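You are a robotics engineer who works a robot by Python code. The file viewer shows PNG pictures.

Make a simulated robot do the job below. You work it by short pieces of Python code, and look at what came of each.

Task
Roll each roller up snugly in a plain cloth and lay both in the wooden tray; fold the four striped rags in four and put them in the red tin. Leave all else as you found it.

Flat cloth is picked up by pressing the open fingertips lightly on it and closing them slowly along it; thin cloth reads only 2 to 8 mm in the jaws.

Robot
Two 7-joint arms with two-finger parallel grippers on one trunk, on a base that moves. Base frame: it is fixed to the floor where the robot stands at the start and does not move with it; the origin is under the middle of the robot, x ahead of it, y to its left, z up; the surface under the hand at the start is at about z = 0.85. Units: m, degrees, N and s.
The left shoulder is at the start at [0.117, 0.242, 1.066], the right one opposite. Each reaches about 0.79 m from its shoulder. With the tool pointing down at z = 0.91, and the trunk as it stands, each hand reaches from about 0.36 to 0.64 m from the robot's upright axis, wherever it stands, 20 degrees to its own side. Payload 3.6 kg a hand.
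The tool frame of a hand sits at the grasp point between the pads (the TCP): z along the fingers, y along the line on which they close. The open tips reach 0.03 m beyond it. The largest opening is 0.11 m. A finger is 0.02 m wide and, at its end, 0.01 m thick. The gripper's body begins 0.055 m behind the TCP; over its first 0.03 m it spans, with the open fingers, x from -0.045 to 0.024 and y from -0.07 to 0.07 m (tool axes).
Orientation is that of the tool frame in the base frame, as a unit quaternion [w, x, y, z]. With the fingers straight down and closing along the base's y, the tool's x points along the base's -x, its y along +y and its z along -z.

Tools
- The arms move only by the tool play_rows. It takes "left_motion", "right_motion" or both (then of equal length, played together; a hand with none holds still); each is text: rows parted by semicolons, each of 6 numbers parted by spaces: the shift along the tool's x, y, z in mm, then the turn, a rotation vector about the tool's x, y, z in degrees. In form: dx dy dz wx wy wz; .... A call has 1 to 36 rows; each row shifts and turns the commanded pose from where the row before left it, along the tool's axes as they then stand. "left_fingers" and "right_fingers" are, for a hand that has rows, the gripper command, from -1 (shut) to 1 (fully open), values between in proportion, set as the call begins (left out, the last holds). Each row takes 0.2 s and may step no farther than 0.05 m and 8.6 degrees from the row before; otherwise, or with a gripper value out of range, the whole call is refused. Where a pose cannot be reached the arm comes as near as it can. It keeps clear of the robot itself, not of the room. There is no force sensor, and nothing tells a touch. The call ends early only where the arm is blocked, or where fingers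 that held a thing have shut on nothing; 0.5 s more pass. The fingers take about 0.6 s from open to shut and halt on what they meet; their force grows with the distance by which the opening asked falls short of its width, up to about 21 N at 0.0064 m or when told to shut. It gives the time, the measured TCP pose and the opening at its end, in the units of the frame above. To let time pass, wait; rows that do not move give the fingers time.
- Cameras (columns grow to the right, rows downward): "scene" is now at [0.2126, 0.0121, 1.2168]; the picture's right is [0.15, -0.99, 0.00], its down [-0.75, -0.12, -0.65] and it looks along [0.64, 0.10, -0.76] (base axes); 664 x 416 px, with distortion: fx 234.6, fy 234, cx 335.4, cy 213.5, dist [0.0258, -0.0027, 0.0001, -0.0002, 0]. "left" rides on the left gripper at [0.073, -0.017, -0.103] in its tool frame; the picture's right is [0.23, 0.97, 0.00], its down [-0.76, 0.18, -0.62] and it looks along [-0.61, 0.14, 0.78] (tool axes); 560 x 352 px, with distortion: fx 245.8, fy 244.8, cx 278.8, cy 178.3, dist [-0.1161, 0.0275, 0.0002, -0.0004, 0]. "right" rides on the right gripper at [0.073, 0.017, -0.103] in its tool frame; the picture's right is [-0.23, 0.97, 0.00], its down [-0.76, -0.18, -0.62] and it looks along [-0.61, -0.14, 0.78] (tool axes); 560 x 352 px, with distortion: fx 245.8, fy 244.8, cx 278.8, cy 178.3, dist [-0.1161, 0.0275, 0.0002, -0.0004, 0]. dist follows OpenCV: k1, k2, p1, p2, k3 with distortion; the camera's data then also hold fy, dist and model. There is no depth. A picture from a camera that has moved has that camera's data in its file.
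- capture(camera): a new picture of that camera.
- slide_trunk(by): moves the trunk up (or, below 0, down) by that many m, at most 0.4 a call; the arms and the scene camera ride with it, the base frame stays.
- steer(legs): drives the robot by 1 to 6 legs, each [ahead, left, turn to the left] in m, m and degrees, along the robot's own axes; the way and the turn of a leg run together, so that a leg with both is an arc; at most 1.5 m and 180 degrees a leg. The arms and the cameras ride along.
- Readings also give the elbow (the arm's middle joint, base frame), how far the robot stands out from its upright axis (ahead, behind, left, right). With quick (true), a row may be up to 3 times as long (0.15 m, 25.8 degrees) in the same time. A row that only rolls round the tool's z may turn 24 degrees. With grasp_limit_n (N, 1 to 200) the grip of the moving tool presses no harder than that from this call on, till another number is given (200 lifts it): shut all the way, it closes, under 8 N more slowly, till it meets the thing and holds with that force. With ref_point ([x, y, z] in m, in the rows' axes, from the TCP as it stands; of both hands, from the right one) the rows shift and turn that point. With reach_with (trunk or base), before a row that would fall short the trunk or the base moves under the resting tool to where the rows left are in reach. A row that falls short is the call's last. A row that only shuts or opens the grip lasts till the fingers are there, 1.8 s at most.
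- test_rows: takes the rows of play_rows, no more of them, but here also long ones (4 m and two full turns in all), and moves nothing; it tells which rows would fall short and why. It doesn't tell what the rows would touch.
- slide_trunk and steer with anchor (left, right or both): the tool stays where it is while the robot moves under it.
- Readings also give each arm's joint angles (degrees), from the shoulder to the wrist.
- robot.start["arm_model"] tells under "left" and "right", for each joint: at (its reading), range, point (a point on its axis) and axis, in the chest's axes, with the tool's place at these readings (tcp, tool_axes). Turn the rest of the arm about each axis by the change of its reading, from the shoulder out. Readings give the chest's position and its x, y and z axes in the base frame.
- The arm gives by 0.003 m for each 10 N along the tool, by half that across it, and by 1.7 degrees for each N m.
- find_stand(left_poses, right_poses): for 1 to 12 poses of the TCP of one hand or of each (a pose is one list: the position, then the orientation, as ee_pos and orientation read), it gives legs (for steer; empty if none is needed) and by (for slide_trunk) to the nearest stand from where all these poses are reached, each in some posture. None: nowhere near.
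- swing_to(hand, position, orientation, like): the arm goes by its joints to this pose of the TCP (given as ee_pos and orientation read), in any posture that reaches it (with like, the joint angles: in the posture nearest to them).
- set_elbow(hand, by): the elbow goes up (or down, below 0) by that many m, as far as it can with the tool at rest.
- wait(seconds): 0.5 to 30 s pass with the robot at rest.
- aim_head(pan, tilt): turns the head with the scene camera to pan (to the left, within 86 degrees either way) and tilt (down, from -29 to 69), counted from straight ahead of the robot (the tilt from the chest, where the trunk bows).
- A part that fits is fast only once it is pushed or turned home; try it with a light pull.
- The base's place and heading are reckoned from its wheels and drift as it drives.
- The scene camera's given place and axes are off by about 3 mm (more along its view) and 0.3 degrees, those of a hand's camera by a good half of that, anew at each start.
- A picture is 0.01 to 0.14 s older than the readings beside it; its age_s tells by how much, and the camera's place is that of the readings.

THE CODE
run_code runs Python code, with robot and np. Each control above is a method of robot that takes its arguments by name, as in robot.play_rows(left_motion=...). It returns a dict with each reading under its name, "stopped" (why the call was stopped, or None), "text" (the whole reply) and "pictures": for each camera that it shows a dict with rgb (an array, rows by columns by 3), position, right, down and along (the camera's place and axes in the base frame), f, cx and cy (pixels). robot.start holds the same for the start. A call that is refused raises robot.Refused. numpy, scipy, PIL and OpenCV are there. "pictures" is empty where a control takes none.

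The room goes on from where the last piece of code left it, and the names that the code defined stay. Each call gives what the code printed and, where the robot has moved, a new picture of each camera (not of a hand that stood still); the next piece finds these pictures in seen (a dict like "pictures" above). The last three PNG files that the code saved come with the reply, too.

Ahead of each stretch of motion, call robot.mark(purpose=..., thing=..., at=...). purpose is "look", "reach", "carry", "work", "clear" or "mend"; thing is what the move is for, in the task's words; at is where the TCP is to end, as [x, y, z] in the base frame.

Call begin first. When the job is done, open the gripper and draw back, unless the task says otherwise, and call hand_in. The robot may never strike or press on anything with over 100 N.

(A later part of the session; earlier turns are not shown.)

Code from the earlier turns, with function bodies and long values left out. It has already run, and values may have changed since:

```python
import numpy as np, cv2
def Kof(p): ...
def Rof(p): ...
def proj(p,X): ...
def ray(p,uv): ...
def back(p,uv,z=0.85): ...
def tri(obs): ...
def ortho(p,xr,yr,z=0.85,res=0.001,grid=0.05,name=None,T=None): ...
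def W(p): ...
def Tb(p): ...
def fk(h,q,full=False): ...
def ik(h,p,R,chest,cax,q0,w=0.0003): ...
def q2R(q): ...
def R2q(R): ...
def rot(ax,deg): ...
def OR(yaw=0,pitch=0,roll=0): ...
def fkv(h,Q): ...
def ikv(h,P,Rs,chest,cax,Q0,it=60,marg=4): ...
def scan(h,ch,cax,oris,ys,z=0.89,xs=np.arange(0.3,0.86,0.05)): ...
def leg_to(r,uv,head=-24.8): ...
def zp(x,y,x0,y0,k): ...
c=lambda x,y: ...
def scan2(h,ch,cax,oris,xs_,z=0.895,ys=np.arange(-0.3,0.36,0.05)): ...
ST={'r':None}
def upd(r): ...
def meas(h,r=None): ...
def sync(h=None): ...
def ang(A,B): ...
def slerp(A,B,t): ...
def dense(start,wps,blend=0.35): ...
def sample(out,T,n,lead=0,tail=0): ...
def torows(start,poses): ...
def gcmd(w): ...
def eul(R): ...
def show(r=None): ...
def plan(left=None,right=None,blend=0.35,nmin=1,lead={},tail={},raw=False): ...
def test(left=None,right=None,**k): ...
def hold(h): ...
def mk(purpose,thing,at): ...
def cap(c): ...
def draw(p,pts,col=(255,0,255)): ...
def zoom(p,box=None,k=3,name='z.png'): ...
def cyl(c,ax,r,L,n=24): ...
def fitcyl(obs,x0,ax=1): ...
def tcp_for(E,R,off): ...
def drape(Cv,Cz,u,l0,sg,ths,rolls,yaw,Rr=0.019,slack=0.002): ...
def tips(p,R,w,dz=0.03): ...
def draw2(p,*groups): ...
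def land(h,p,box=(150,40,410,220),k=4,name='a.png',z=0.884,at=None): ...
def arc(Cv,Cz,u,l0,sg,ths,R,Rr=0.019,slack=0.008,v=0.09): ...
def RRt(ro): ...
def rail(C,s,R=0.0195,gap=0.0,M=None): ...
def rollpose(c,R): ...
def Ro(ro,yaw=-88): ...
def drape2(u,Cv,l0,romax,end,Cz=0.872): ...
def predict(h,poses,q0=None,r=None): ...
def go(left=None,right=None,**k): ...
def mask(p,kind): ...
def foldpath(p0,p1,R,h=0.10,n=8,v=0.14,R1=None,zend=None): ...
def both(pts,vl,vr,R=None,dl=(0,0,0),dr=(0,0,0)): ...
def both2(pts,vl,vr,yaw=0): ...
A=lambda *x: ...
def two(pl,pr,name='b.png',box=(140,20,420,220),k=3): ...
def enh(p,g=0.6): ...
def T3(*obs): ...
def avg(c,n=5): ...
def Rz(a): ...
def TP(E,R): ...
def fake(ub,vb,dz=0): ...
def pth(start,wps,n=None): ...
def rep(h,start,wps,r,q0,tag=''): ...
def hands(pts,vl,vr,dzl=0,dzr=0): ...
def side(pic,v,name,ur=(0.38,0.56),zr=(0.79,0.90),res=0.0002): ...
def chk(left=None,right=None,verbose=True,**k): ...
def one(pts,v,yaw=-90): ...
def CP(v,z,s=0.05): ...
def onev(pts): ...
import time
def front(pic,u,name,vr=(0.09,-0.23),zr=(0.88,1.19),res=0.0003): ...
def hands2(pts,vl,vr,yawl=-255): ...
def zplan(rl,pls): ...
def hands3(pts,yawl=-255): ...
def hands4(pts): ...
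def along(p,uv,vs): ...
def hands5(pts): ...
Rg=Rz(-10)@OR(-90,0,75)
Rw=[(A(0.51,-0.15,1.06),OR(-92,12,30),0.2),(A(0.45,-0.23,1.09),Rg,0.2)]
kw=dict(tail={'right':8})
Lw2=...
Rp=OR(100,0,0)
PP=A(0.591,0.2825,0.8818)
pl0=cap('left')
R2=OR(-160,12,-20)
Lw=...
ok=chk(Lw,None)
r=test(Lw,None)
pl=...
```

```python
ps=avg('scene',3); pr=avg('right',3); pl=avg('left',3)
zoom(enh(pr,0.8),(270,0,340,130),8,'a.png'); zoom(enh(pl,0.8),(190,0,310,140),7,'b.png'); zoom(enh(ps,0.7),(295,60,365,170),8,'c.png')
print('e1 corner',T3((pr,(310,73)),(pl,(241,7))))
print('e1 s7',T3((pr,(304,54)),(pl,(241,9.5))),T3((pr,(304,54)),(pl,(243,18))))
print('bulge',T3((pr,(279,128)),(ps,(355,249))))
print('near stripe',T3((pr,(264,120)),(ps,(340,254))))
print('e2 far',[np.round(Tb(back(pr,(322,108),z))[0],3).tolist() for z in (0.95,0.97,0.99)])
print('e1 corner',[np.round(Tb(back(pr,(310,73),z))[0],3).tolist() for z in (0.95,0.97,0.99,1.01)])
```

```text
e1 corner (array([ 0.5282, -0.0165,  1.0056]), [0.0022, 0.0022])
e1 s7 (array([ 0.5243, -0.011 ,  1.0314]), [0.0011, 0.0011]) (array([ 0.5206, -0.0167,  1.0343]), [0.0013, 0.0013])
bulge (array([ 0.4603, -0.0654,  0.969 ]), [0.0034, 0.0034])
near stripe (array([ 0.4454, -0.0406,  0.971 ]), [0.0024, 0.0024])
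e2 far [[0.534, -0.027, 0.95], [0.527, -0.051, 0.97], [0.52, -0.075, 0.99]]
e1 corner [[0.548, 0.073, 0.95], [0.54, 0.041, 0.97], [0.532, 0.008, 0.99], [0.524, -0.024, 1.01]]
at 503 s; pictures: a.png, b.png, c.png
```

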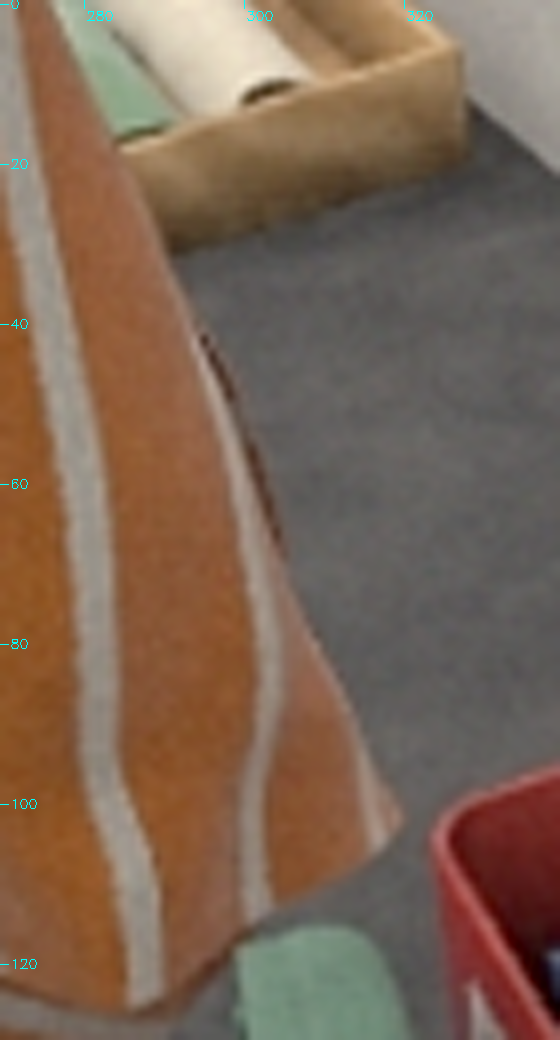

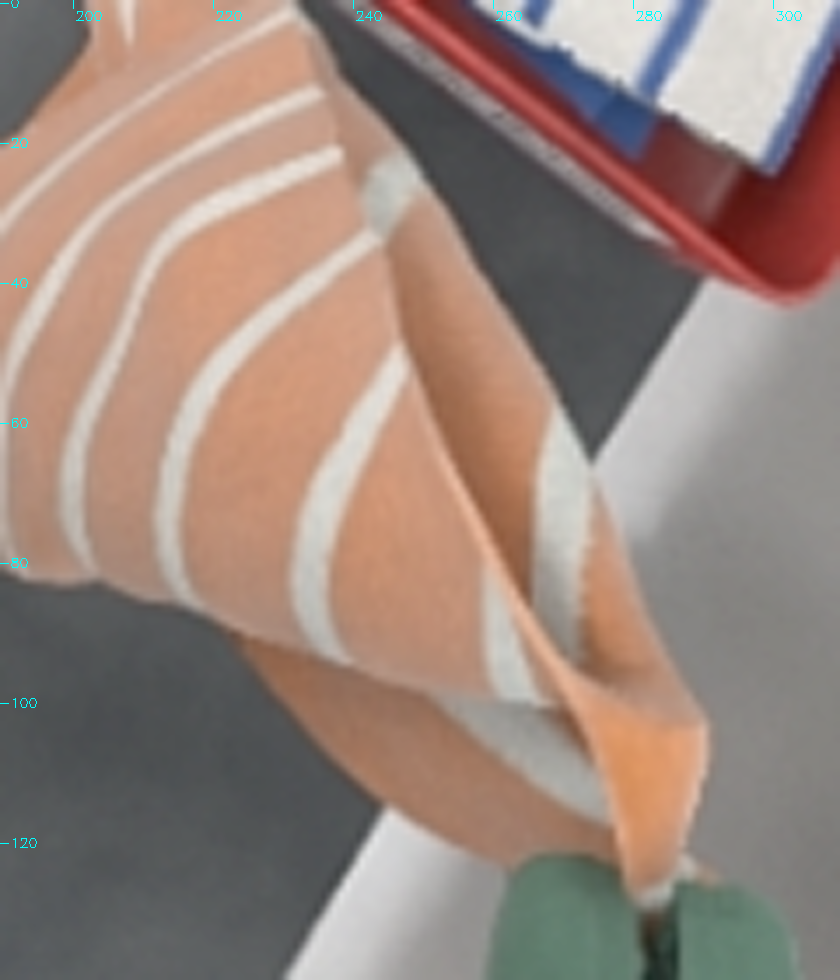

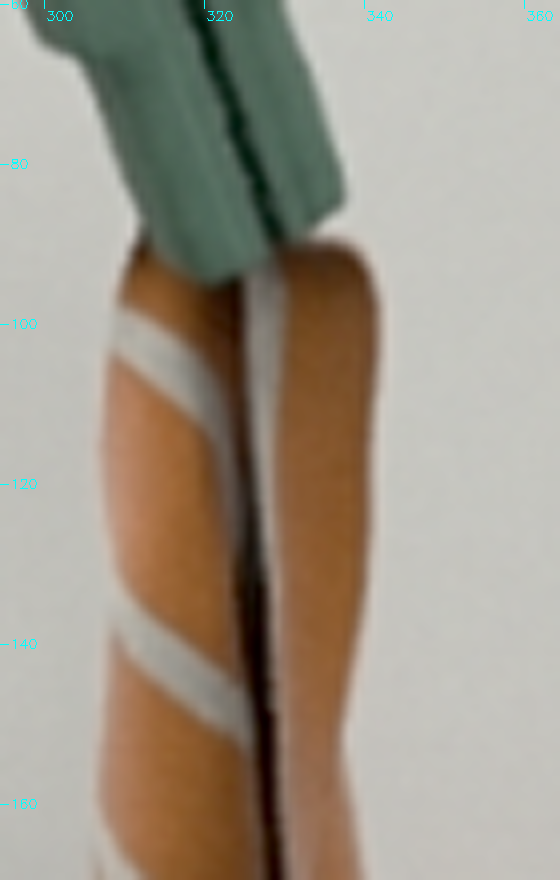

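```python
R2=OR(-205,10,-20)
Lw=[(TP((0.458,-0.02,1.205),R2),R2,0.06)]
Rg=Rz(-3)@OR(-90,0,75)
Rw=[(TP((0.51,-0.14,1.035),Rg),Rg,0.1)]
ok=chk(Lw,Rw,nmin=8); r=test(Lw,Rw)
if ok and 'every row' in r['text']:
    mk('reach','orange striped rag',Rw[-1][0])
    go(Lw,Rw,nmin=8)
    time.sleep(2.8)
    ps=cap('scene'); pr=cap('right'); pl=cap('left')
    zoom(enh(ps,0.8),(270,60,430,330),4,'a.png'); zoom(enh(pr,0.8),(150,0,370,220),4,'b.png'); zoom(enh(pl,0.8),(170,0,390,200),4,'c.png')
```

```text
left 8 rows; elbow min z 1.194 end [0.35 0.23 1.19] ik err 0.0000 margins [ 40.  32.  90.  70.   3.   9. 108.] q end [ 126.    9.  -49.   73.  161. -155.  -64.]
right 8 rows; elbow min z 9.000 end [ 0.26 -0.52  1.08] ik err 0.0000 margins [ 53.  76.  55.  34. 128. 107.  83.] q end [110.  56. -92.  97. -34.  57. -89.]
6 rows: every row is in reach
left uvz [ 0.455  -0.0079  1.2346] ypr [155.2   9.7 -20. ] grip 0.0016 err [2.2 2.  1.8] 0.4 q [131.3, 12.7, -58.7, 72.4, 158.0, -139.8, -77.5] elb [0.34 0.25 1.22]
right uvz [ 0.5094 -0.1691  1.0437] ypr [-90.9   2.8  74.6] grip 0.0298 err [ 0.9 -0.2  0.9] 0.4 q [109.8, 56.0, -91.0, 96.6, -35.3, 57.4, -88.3] elb [ 0.26 -0.52  1.08]
t 505.5 stopped None base [-0.0558 -0.0316] -24.9 chest [ 0.0452 -0.0339  1.0728]
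at 506 s; pictures: scene, right, left, a.png, b.png, c.png
```

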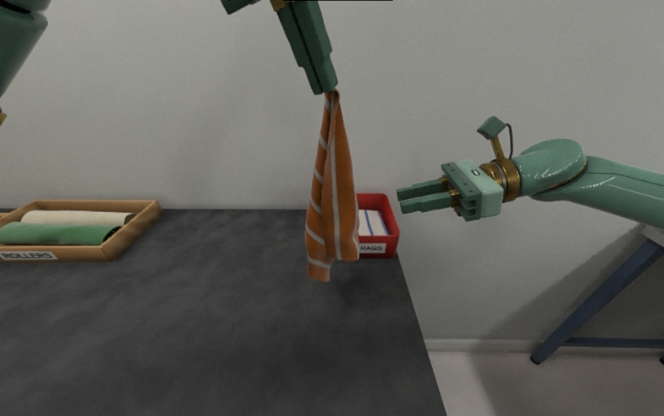

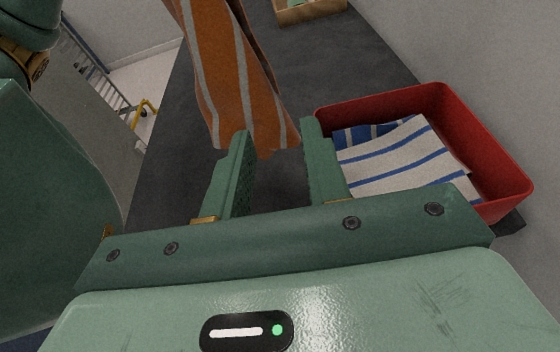

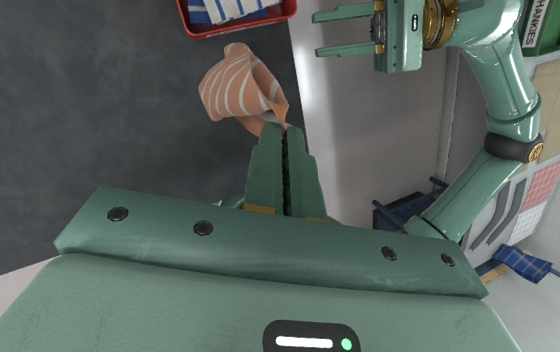

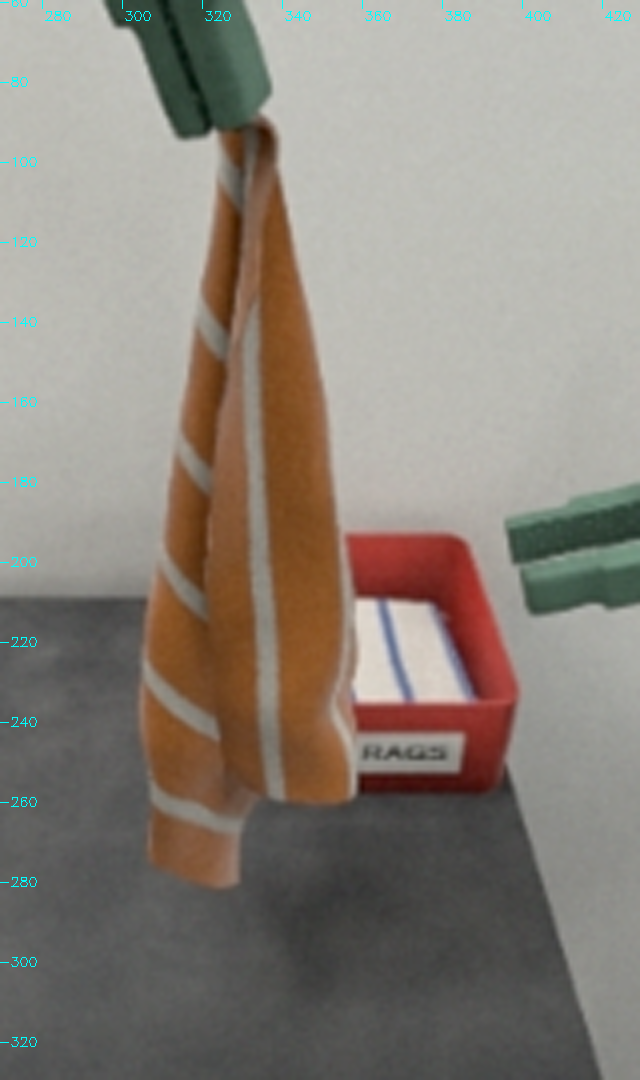

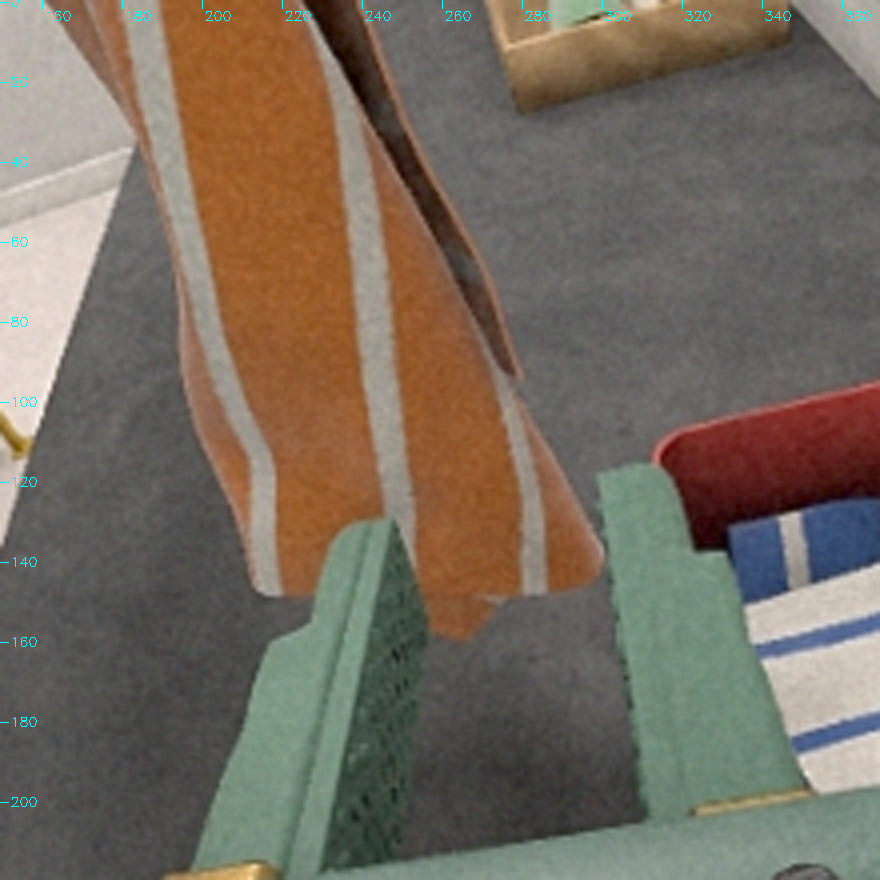

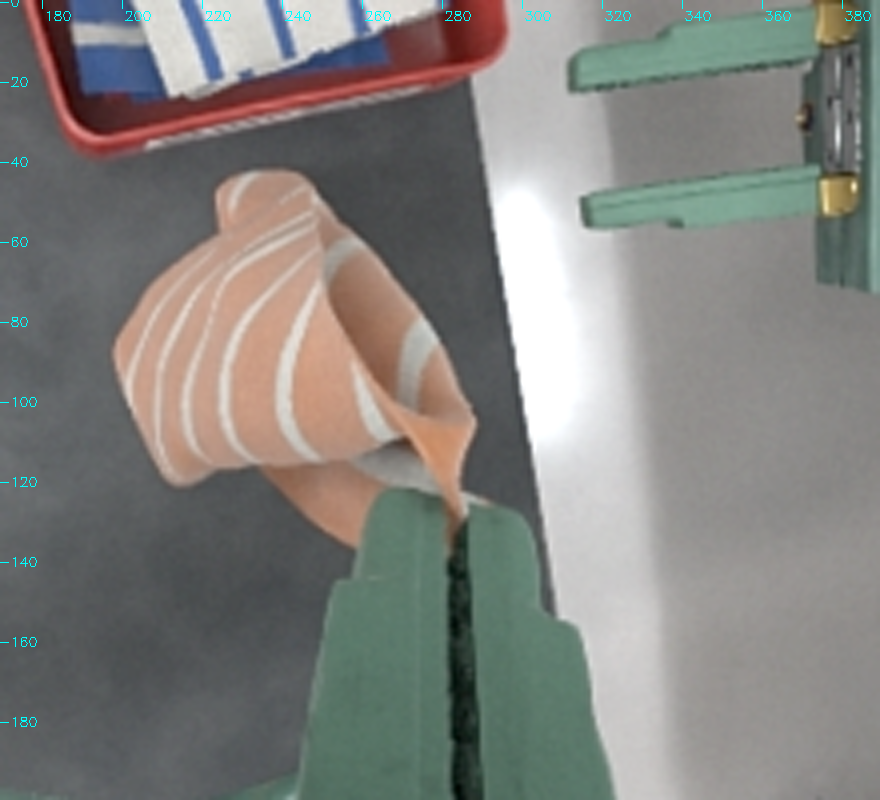

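```python
ps=avg('scene',3); pr=avg('right',4); pl=avg('left',4)
zoom(enh(pr,0.6),(220,0,310,130),8,'a.png'); zoom(enh(pl,1.0),(210,30,300,120),11,'b.png')
print('corner',T3((pr,(280,94)),(pl,(247,46))))
print('s7',T3((pr,(270,66)),(pl,(247,47.5))))
print('lobe far',T3((pr,(301,141)),(pl,(238,42))))
print([np.round(Tb(back(pr,(280,94),z))[0],4).tolist() for z in (0.995,1.0,1.005,1.01)])
```

```text
corner (array([ 0.5165, -0.0531,  1.0078]), [0.0021, 0.0021])
s7 (array([ 0.5141, -0.0472,  1.0341]), [0.002, 0.002])
lobe far (array([ 0.5263, -0.0547,  0.9425]), [0.0025, 0.0025])
[[0.5138, -0.0343, 0.995], [0.514, -0.0417, 1.0], [0.5142, -0.0491, 1.005], [0.5145, -0.0565, 1.01]]
at 506 s; pictures: a.png, b.png
```

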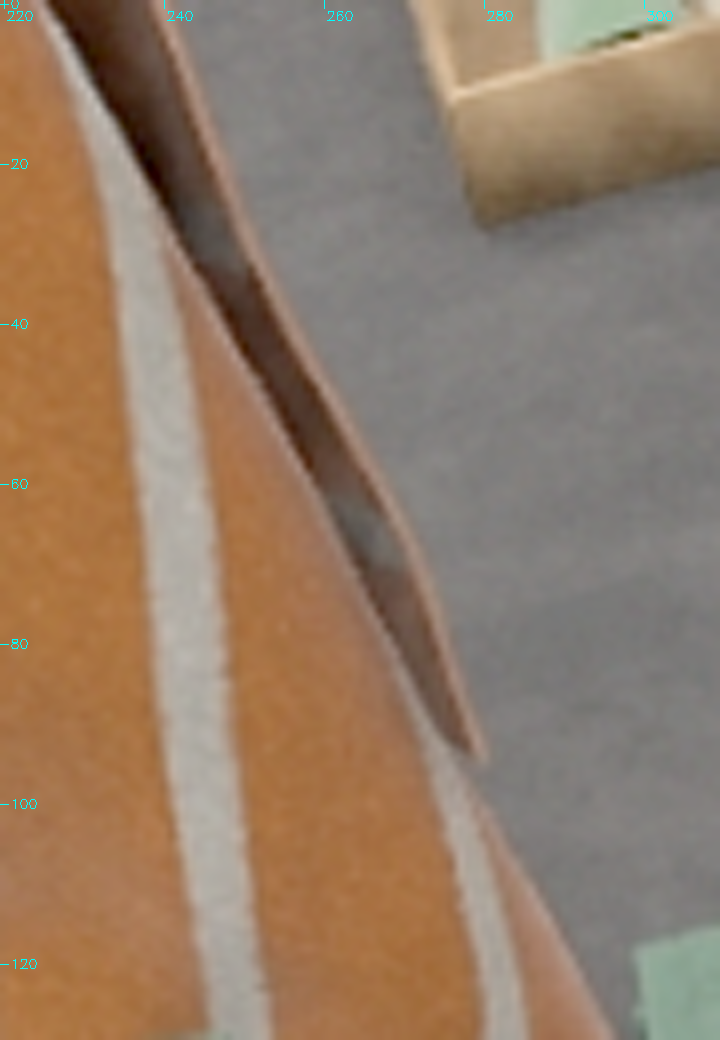

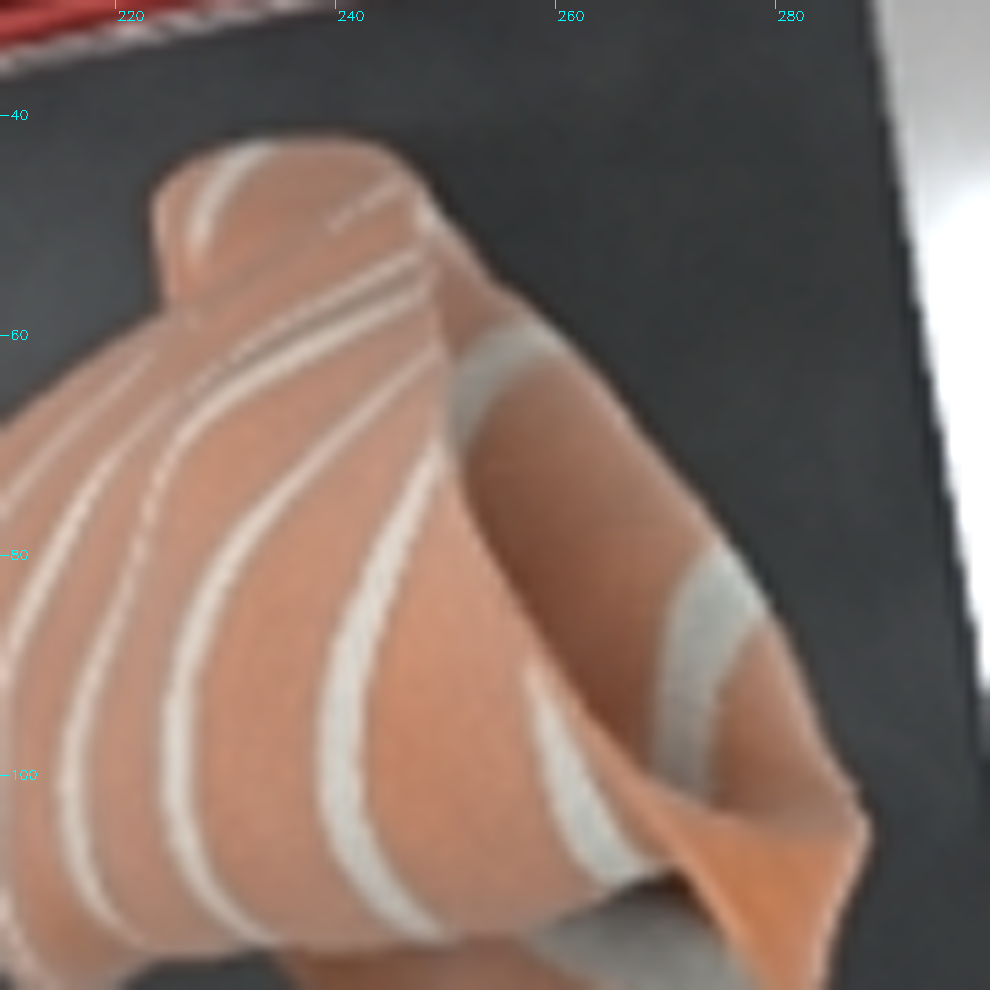

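```python
R2=OR(-255,10,-22)
Lw=[(TP((0.452,-0.02,1.205),R2),R2,0.06)]
Rg=Rz(12)@OR(-90,0,75)
Rw=[(TP((0.518,-0.135,1.04),Rg),Rg,0.05)]
ok=chk(Lw,Rw,nmin=8); r=test(Lw,Rw)
if ok and 'every row' in r['text']:
    mk('reach','orange striped rag',Rw[-1][0])
    go(Lw,Rw,nmin=8)
    time.sleep(2.8)
    ps=cap('scene'); pr=avg('right',2); pl=cap('left')
    zoom(enh(ps,0.8),(270,60,430,330),4,'a.png'); zoom(enh(pr,0.7),(150,0,370,220),4,'b.png'); zoom(enh(pl,0.9),(170,0,390,200),4,'c.png')
```

```text
left 8 rows; elbow min z 1.184 end [0.35 0.24 1.18] ik err 0.0000 margins [40. 32. 90. 68.  3.  9. 61.] q end [ 124.    9.  -45.   76.  161. -155. -111.]
right 8 rows; elbow min z 9.000 end [ 0.31 -0.48  1.08] ik err 0.0000 margins [ 61.  68.  56.  49. 125.  80.  66.] q end [ 109.   45.  -90.   78.  -39.   84. -106.]
7 rows: every row is in reach
left uvz [ 0.4486 -0.0072  1.2337] ypr [105.1   9.5 -22. ] grip 0.0016 err [1.8 1.7 1.3] 0.5 q [128.8, 13.2, -54.9, 75.3, 157.4, -140.7, -124.6] elb [0.34 0.26 1.21]
right uvz [ 0.5242 -0.1642  1.0487] ypr [-86.9 -11.5  74.8] grip 0.0298 err [ 0.2 -0.8  0.9] 0.2 q [109.1, 45.2, -90.1, 78.1, -39.0, 83.3, -105.4] elb [ 0.3  -0.48  1.08]
t 508.2 stopped None base [-0.0558 -0.0316] -24.9 chest [ 0.0451 -0.0339  1.0731]
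at 510 s; pictures: scene, right, left, a.png, b.png, c.png
```

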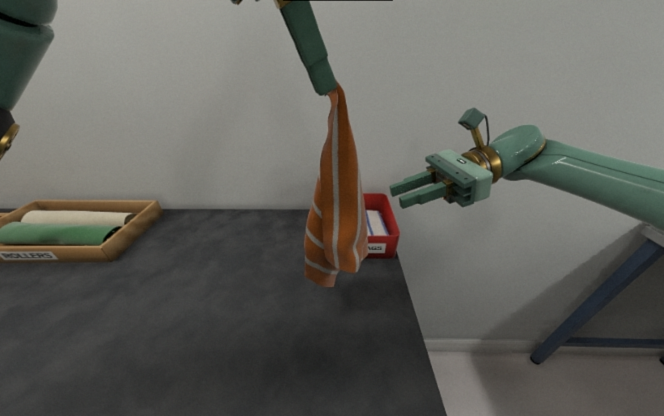

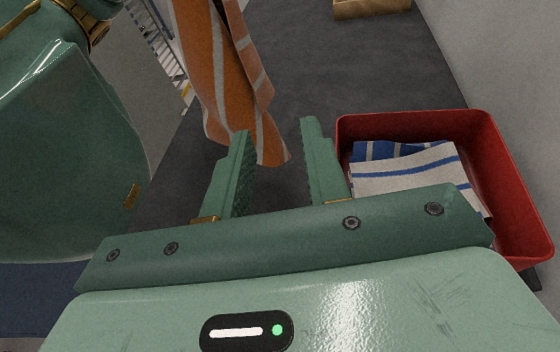

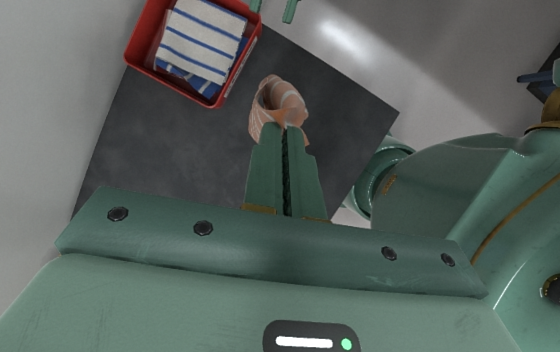

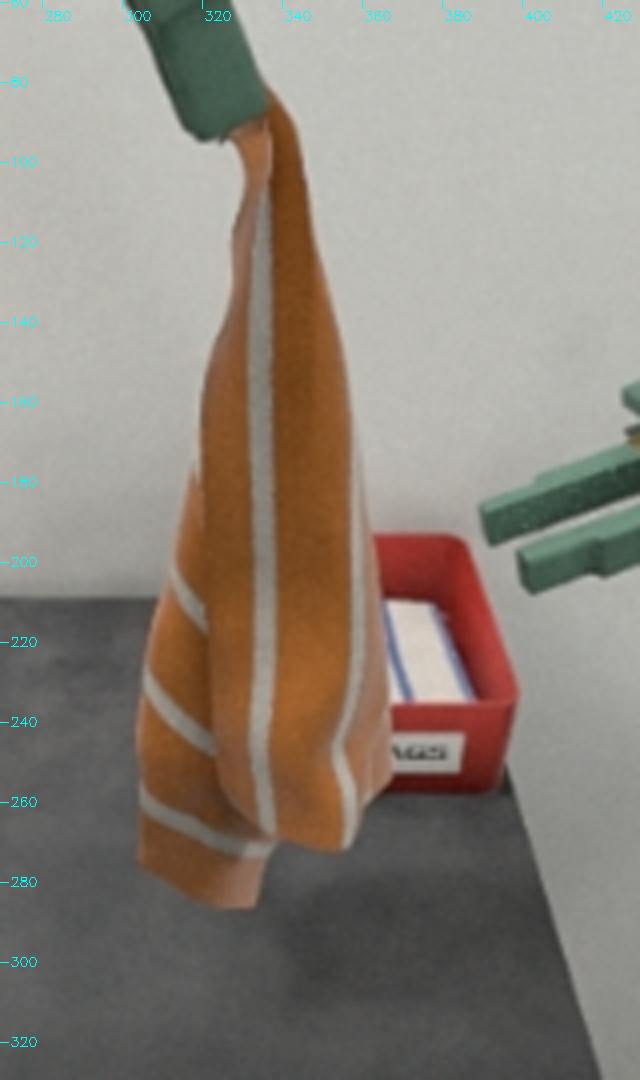

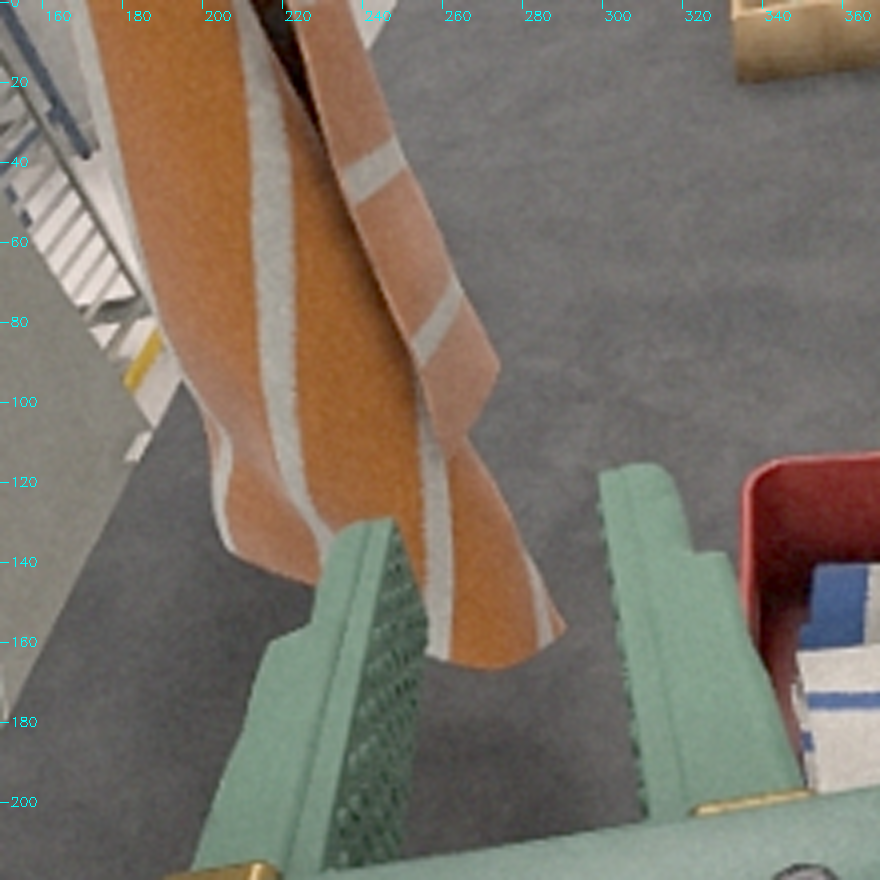

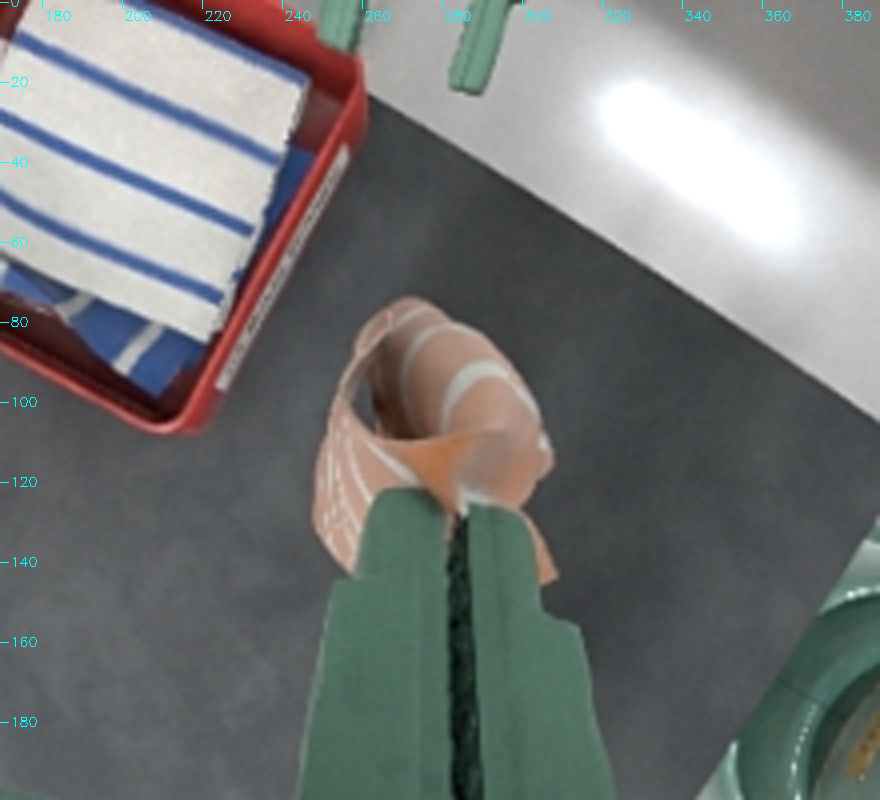

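```python
pr=avg('right',4); pl=avg('left',4); ps=avg('scene',3)
zoom(enh(pl,0.9),(235,60,320,150),11,'a.png'); zoom(enh(pr,0.7),(190,0,300,130),8,'b.png')
for nm,uv,zs in [('corner',(262,113),(1.0,1.005,1.01)),('s7',(254,87),(1.024,1.029,1.034)),('s6',(237,46),(1.057,1.062,1.067)),('top',(223,2),(1.09,1.095,1.1)),('outer bulge',(274,91),(1.0,1.005))]:
    P=[Tb(back(pr,uv,z))[0] for z in zs]
    print(nm,[np.round(p,3).tolist() for p in P],[np.round(proj(pl,W(p[None]))[0]).tolist() for p in P])
```

```text
corner [[0.48, -0.059, 1.0], [0.483, -0.065, 1.005], [0.485, -0.071, 1.01]] [[270.0, 90.0], [271.0, 84.0], [271.0, 79.0]]
s7 [[0.478, -0.05, 1.024], [0.481, -0.058, 1.029], [0.484, -0.066, 1.034]] [[269.0, 95.0], [269.0, 88.0], [270.0, 81.0]]
s6 [[0.469, -0.034, 1.057], [0.474, -0.046, 1.062], [0.479, -0.057, 1.067]] [[269.0, 109.0], [270.0, 97.0], [271.0, 86.0]]
top [[0.465, -0.021, 1.09], [0.473, -0.041, 1.095], [0.481, -0.06, 1.1]] [[266.0, 120.0], [268.0, 100.0], [270.0, 78.0]]
outer bulge [[0.487, -0.025, 1.0], [0.489, -0.032, 1.005]] [[254.0, 109.0], [255.0, 103.0]]
at 510 s; pictures: a.png, b.png
```

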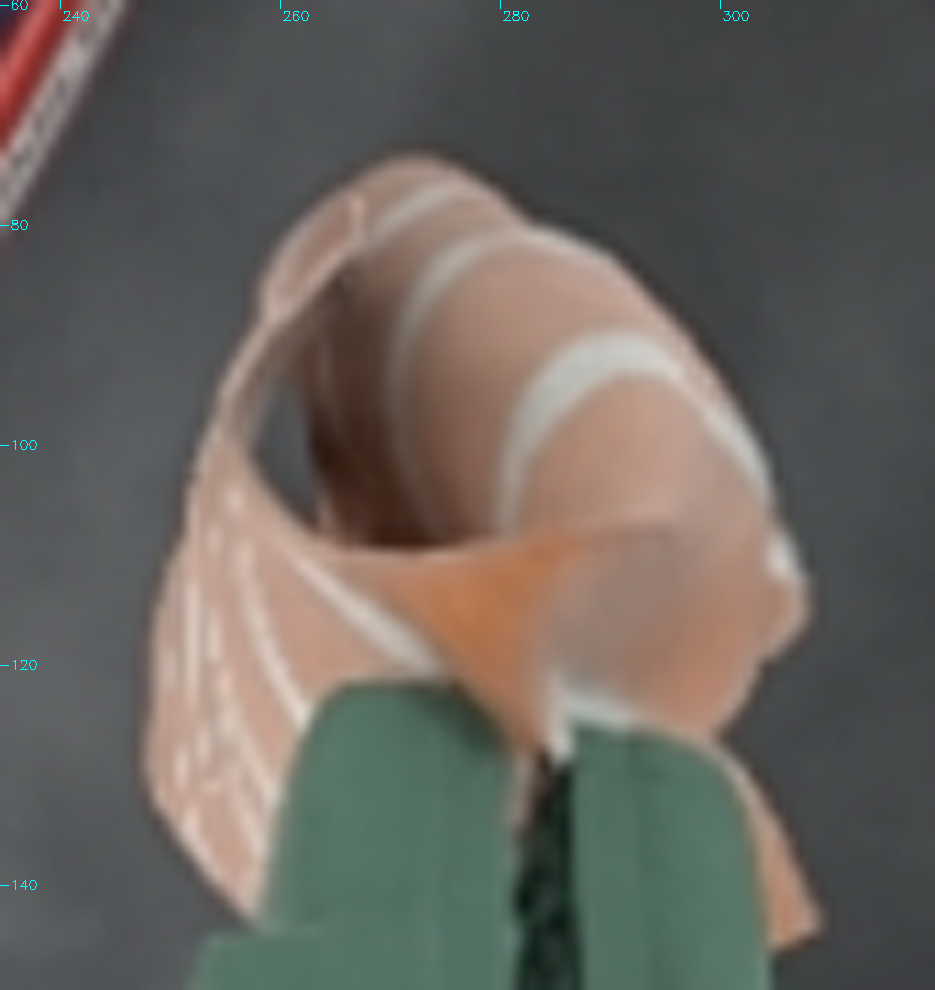

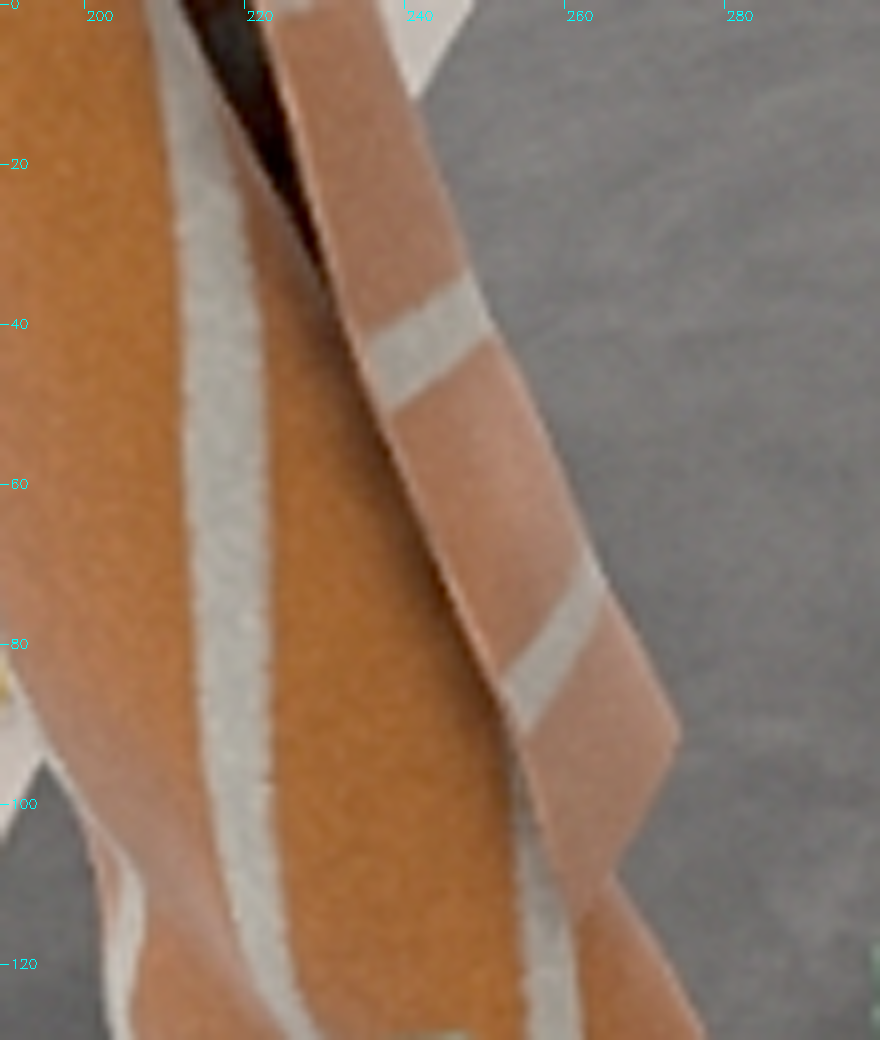

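```python
Rg=Rz(10)@OR(-90,0,78)
Rw=[(TP((0.487,-0.078,1.128),Rg),Rg,0.1)]
ok=chk(None,Rw); r=test(None,Rw)
if ok and 'every row' in r['text']:
    mk('reach','orange striped rag',Rw[-1][0])
    go(None,Rw,rg=0.02)
    ps=cap('scene'); pr2=avg('right',3); pl2=avg('left',3)
    zoom(enh(pr2,0.6),(180,0,380,220),4,'a.png'); zoom(enh(pl2,0.9),(200,20,340,150),7,'b.png')
```

```text
right 6 rows; elbow min z 9.000 end [ 0.31 -0.47  1.12] ik err 0.0000 margins [ 54.  67.  57.  56. 126.  83.  69.] q end [116.  44. -87.  88. -33.  69. -88.]
6 rows: every row is in reach
left uvz [ 0.4482 -0.0071  1.2336] ypr [104.9  10.  -22. ] grip 0.0016 err [1.4 1.8 1.2] 0.1 q [128.8, 13.2, -54.7, 75.7, 157.1, -140.7, -124.6] elb [0.34 0.26 1.2 ]
right uvz [ 0.4929 -0.1066  1.1363] ypr [-87.9  -9.5  77.4] grip 0.0198 err [0.8 0.3 2.1] 0.5 q [117.3, 43.5, -87.4, 87.8, -32.7, 69.3, -88.1] elb [ 0.3  -0.47  1.12]
t 511.3 stopped None base [-0.0558 -0.0316] -24.9 chest [ 0.0451 -0.0339  1.0726]
at 512 s; pictures: scene, right, a.png, b.png
```

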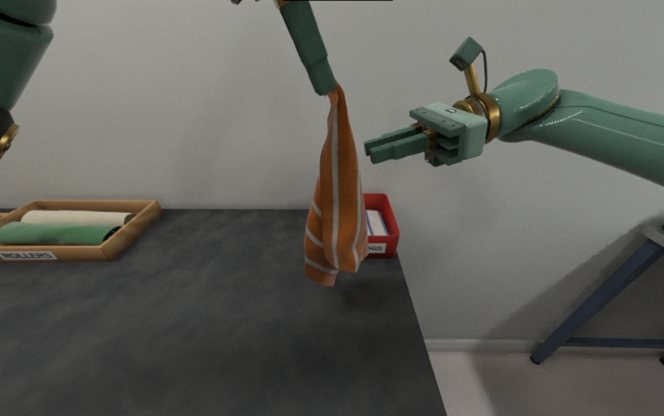

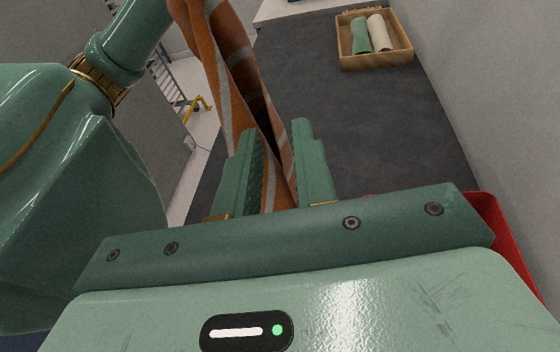

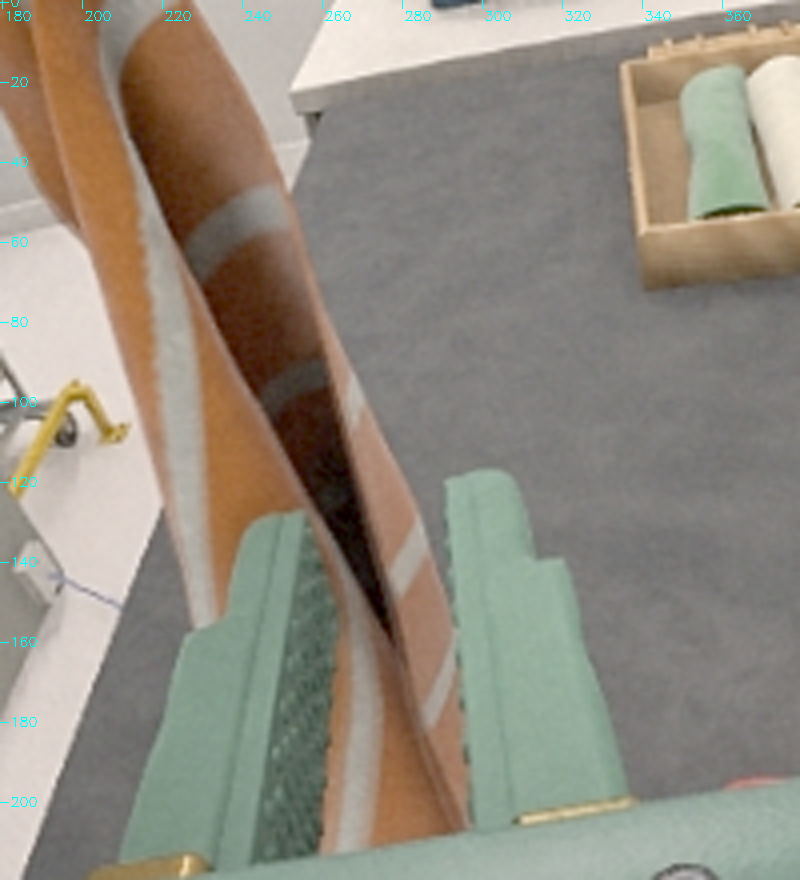

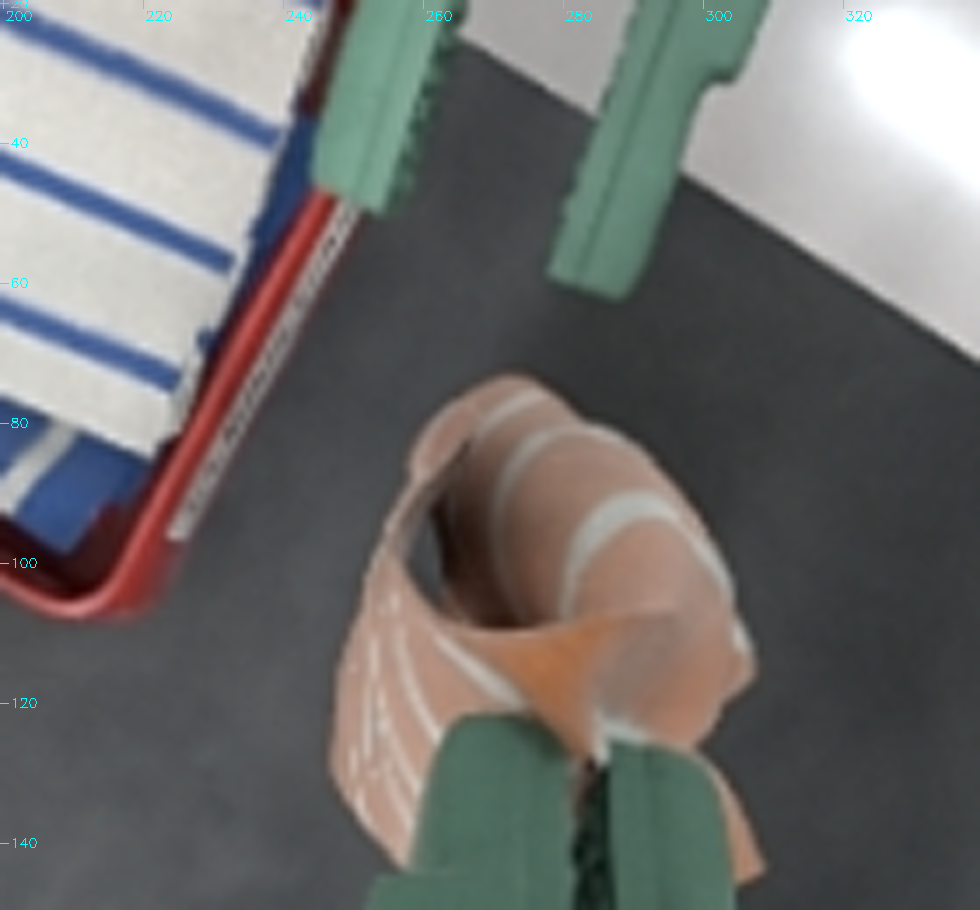

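```python
print('s6',T3((pr,(237,46)),(pr2,(286,179))))
print('s5',T3((pr,(223,-1)),(pr2,(277,146))))
for nm,uv,zs in [('s4',(265,100),(1.125,1.13,1.135)),('s3',(252,52),(1.16,1.165,1.17)),('lobe at s4',(245,100),(1.125,1.13,1.135))]:
    P=[Tb(back(pr2,uv,z))[0] for z in zs]
    print(nm,[np.round(p,3).tolist() for p in P],[np.round(proj(pl2,W(p[None]))[0]).tolist() for p in P])
tipR=Tb(np.array(ST['r']['right_ee_pos']))+Rg[:,2]*0.03
print('near inner tip in left cam',proj(pl2,W((tipR+Rg@A(0.01,-0.01,0))[None])),proj(pl2,W((tipR+Rg@A(0.01,0.01,0))[None])))
```

```text
s6 (array([ 0.4794, -0.0621,  1.0688]), [0.0011, 0.0011])
s5 (array([ 0.4778, -0.0534,  1.0999]), [0.0011, 0.0011])
s4 [[0.47, -0.028, 1.125], [0.472, -0.035, 1.13], [0.475, -0.043, 1.135]] [[264.0, 112.0], [265.0, 103.0], [267.0, 93.0]]
s3 [[0.468, -0.019, 1.16], [0.472, -0.031, 1.165], [0.476, -0.044, 1.17]] [[259.0, 122.0], [262.0, 105.0], [265.0, 87.0]]
lobe at s4 [[0.452, -0.024, 1.125], [0.456, -0.032, 1.13], [0.459, -0.04, 1.135]] [[278.0, 125.0], [280.0, 116.0], [281.0, 106.0]]
near inner tip in left cam [[284.3379  54.433 ]] [[261.5405  45.9221]]
at 512 s; pictures: none, as the robot has not moved
```

```python
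pts=[((0.482,-0.052,1.141),0.06),((0.477,-0.023,1.137),0.05),((0.480,-0.030,1.10),0.07),((0.4815,-0.039,1.069),0.07),((0.486,-0.044,1.036),0.06),((0.4875,-0.046,1.023),0.04)]
Rw=[(TP(p,Rg),Rg,s) for p,s in pts]
ok=chk(None,Rw,blend=0.15); r=test(None,Rw,blend=0.15)
if ok and 'every row' in r['text']:
    mk('reach','orange striped rag',Rw[-1][0])
    go(None,Rw,blend=0.15)
    time.sleep(1.0)
    ps=cap('scene'); pr3=avg('right',3); pl3=avg('left',3)
    zoom(enh(pr3,0.6),(180,0,380,220),4,'a.png'); zoom(enh(pl3,0.9),(200,20,340,150),7,'b.png')
```

```text
right 15 rows; elbow min z 9.000 end [ 0.32 -0.46  1.07] ik err 0.0000 margins [ 52.  61.  58.  52. 132.  96.  77.] q end [105.  41. -89.  91. -32.  60. -95.]
15 rows: every row is in reach
left uvz [ 0.4484 -0.0072  1.2335] ypr [104.9  10.  -22. ] grip 0.0016 err [1.6 1.7 1.1] 0.1 q [128.5, 13.3, -54.7, 75.8, 156.9, -140.6, -124.6] elb [0.34 0.26 1.2 ]
right uvz [ 0.493  -0.0756  1.0304] ypr [-87.9  -9.8  77.5] grip 0.0198 err [ 0.4 -0.7  1.2] 0.3 q [104.5, 41.3, -88.1, 91.2, -33.7, 60.3, -94.4] elb [ 0.32 -0.46  1.07]
t 515.9 stopped None base [-0.0558 -0.0316] -24.9 chest [ 0.0447 -0.034   1.0735]
at 516 s; pictures: scene, right, a.png, b.png
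```

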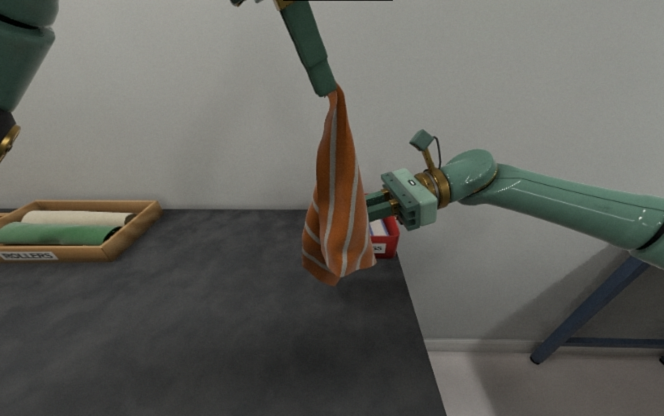

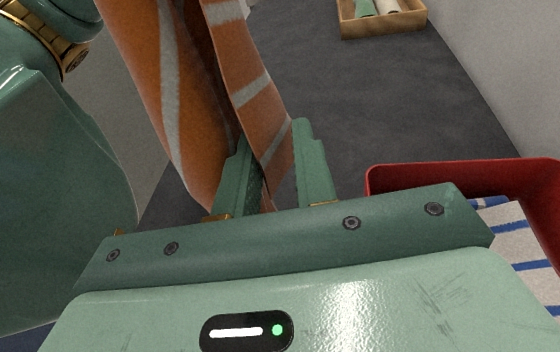

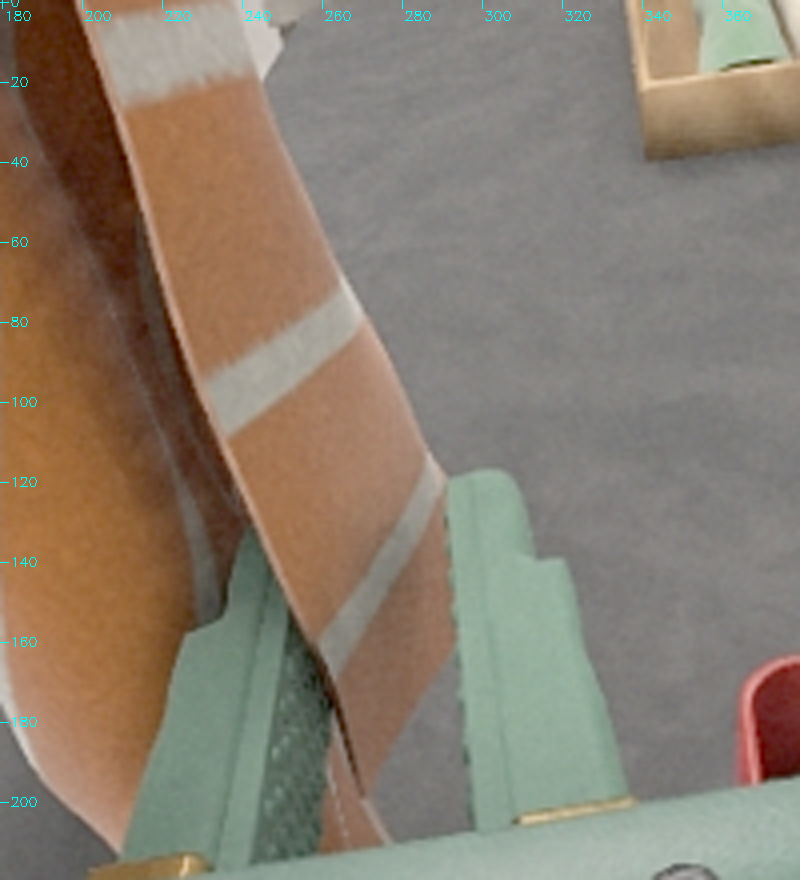

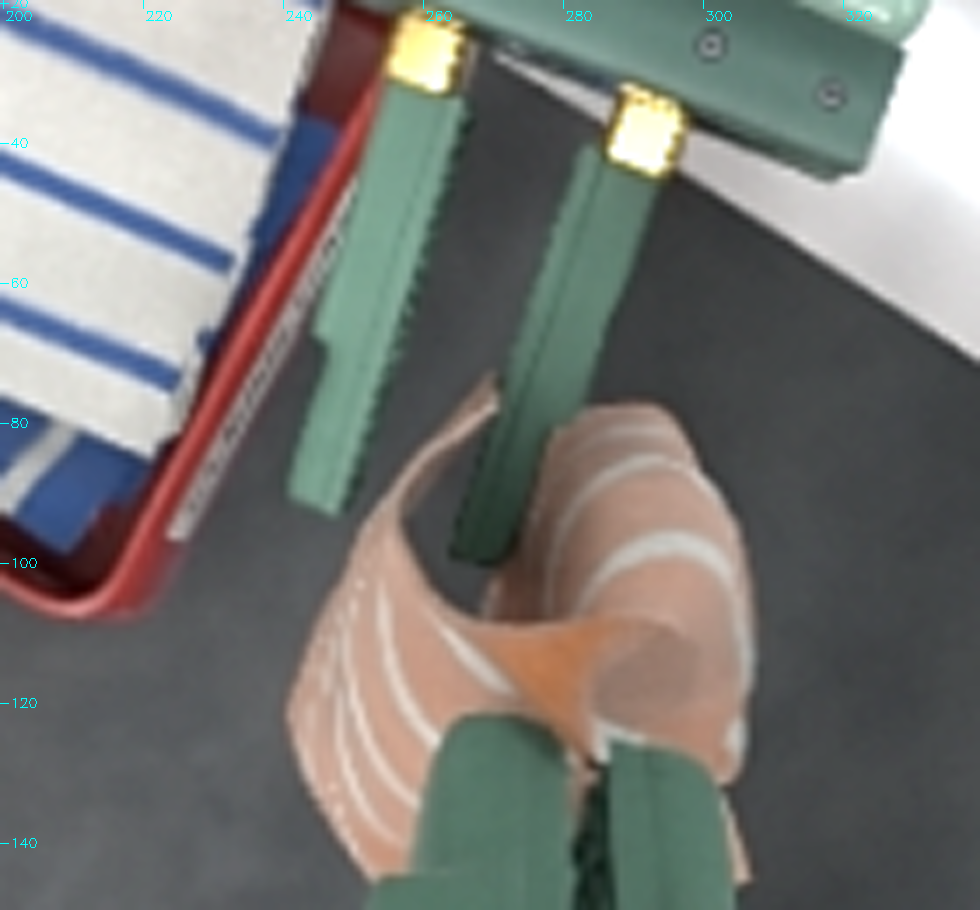

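```python
tipR=Tb(np.array(ST['r']['right_ee_pos']))+Rg[:,2]*0.03
for nm,uv,uvl in [('corner',(270,200),(270+6,73-3)),('s7',(261,164),(269.5+6,77-3))]:
    X,e=T3((pr3,uv),(pl3,uvl)); print(nm,X,e,np.round(Rg.T@(X-tipR),4))
for z in (1.005,1.01,1.015):
    X=Tb(back(pr3,(270,200),z))[0]; print(z,np.round(Rg.T@(X-tipR),4))
```

```text
corner [ 0.485  -0.0837  1.0127] [0.0004, 0.0004] [-0.0187 -0.0093 -0.0328]
s7 [ 0.483  -0.0753  1.0332] [0.0009, 0.0009] [ 0.0032 -0.0098 -0.0286]
1.005 [-0.0251 -0.0115 -0.026 ]
1.01 [-0.021  -0.0103 -0.0305]
1.015 [-0.0168 -0.0091 -0.035 ]
at 516 s; pictures: none, as the robot has not moved
```

```python
E=A(0.4875,-0.046,1.023)+Rg@A(-0.0055,-0.002,-0.007)
go(None,[(TP(E,Rg),Rg,0.04)],quiet=True)
go(None,[(TP(E+Rg@A(-0.0005,-0.002,0),Rg),Rg,0.04)],rg=0.0,nmin=2)
pr3=avg('right',3); zoom(enh(pr3,0.6),(180,0,380,220),4,'a.png')
```

```text
left uvz [ 0.4486 -0.0072  1.2334] ypr [104.9  10.  -22. ] grip 0.0016 err [1.8 1.7 1. ] 0.1 q [128.7, 13.3, -54.7, 75.7, 156.9, -140.6, -124.6] elb [0.34 0.26 1.2 ]
right uvz [ 0.4907 -0.0837  1.0256] ypr [-88.   -9.7  77.5] grip 0.0019 err [ 0.6 -0.1  0.8] 0.3 q [105.0, 42.8, -89.5, 92.2, -32.5, 60.4, -96.0] elb [ 0.31 -0.47  1.07]
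t 517.8 stopped None base [-0.0558 -0.0316] -24.9 chest [ 0.045 -0.034  1.073]
at 519 s; pictures: scene, right, a.png
```

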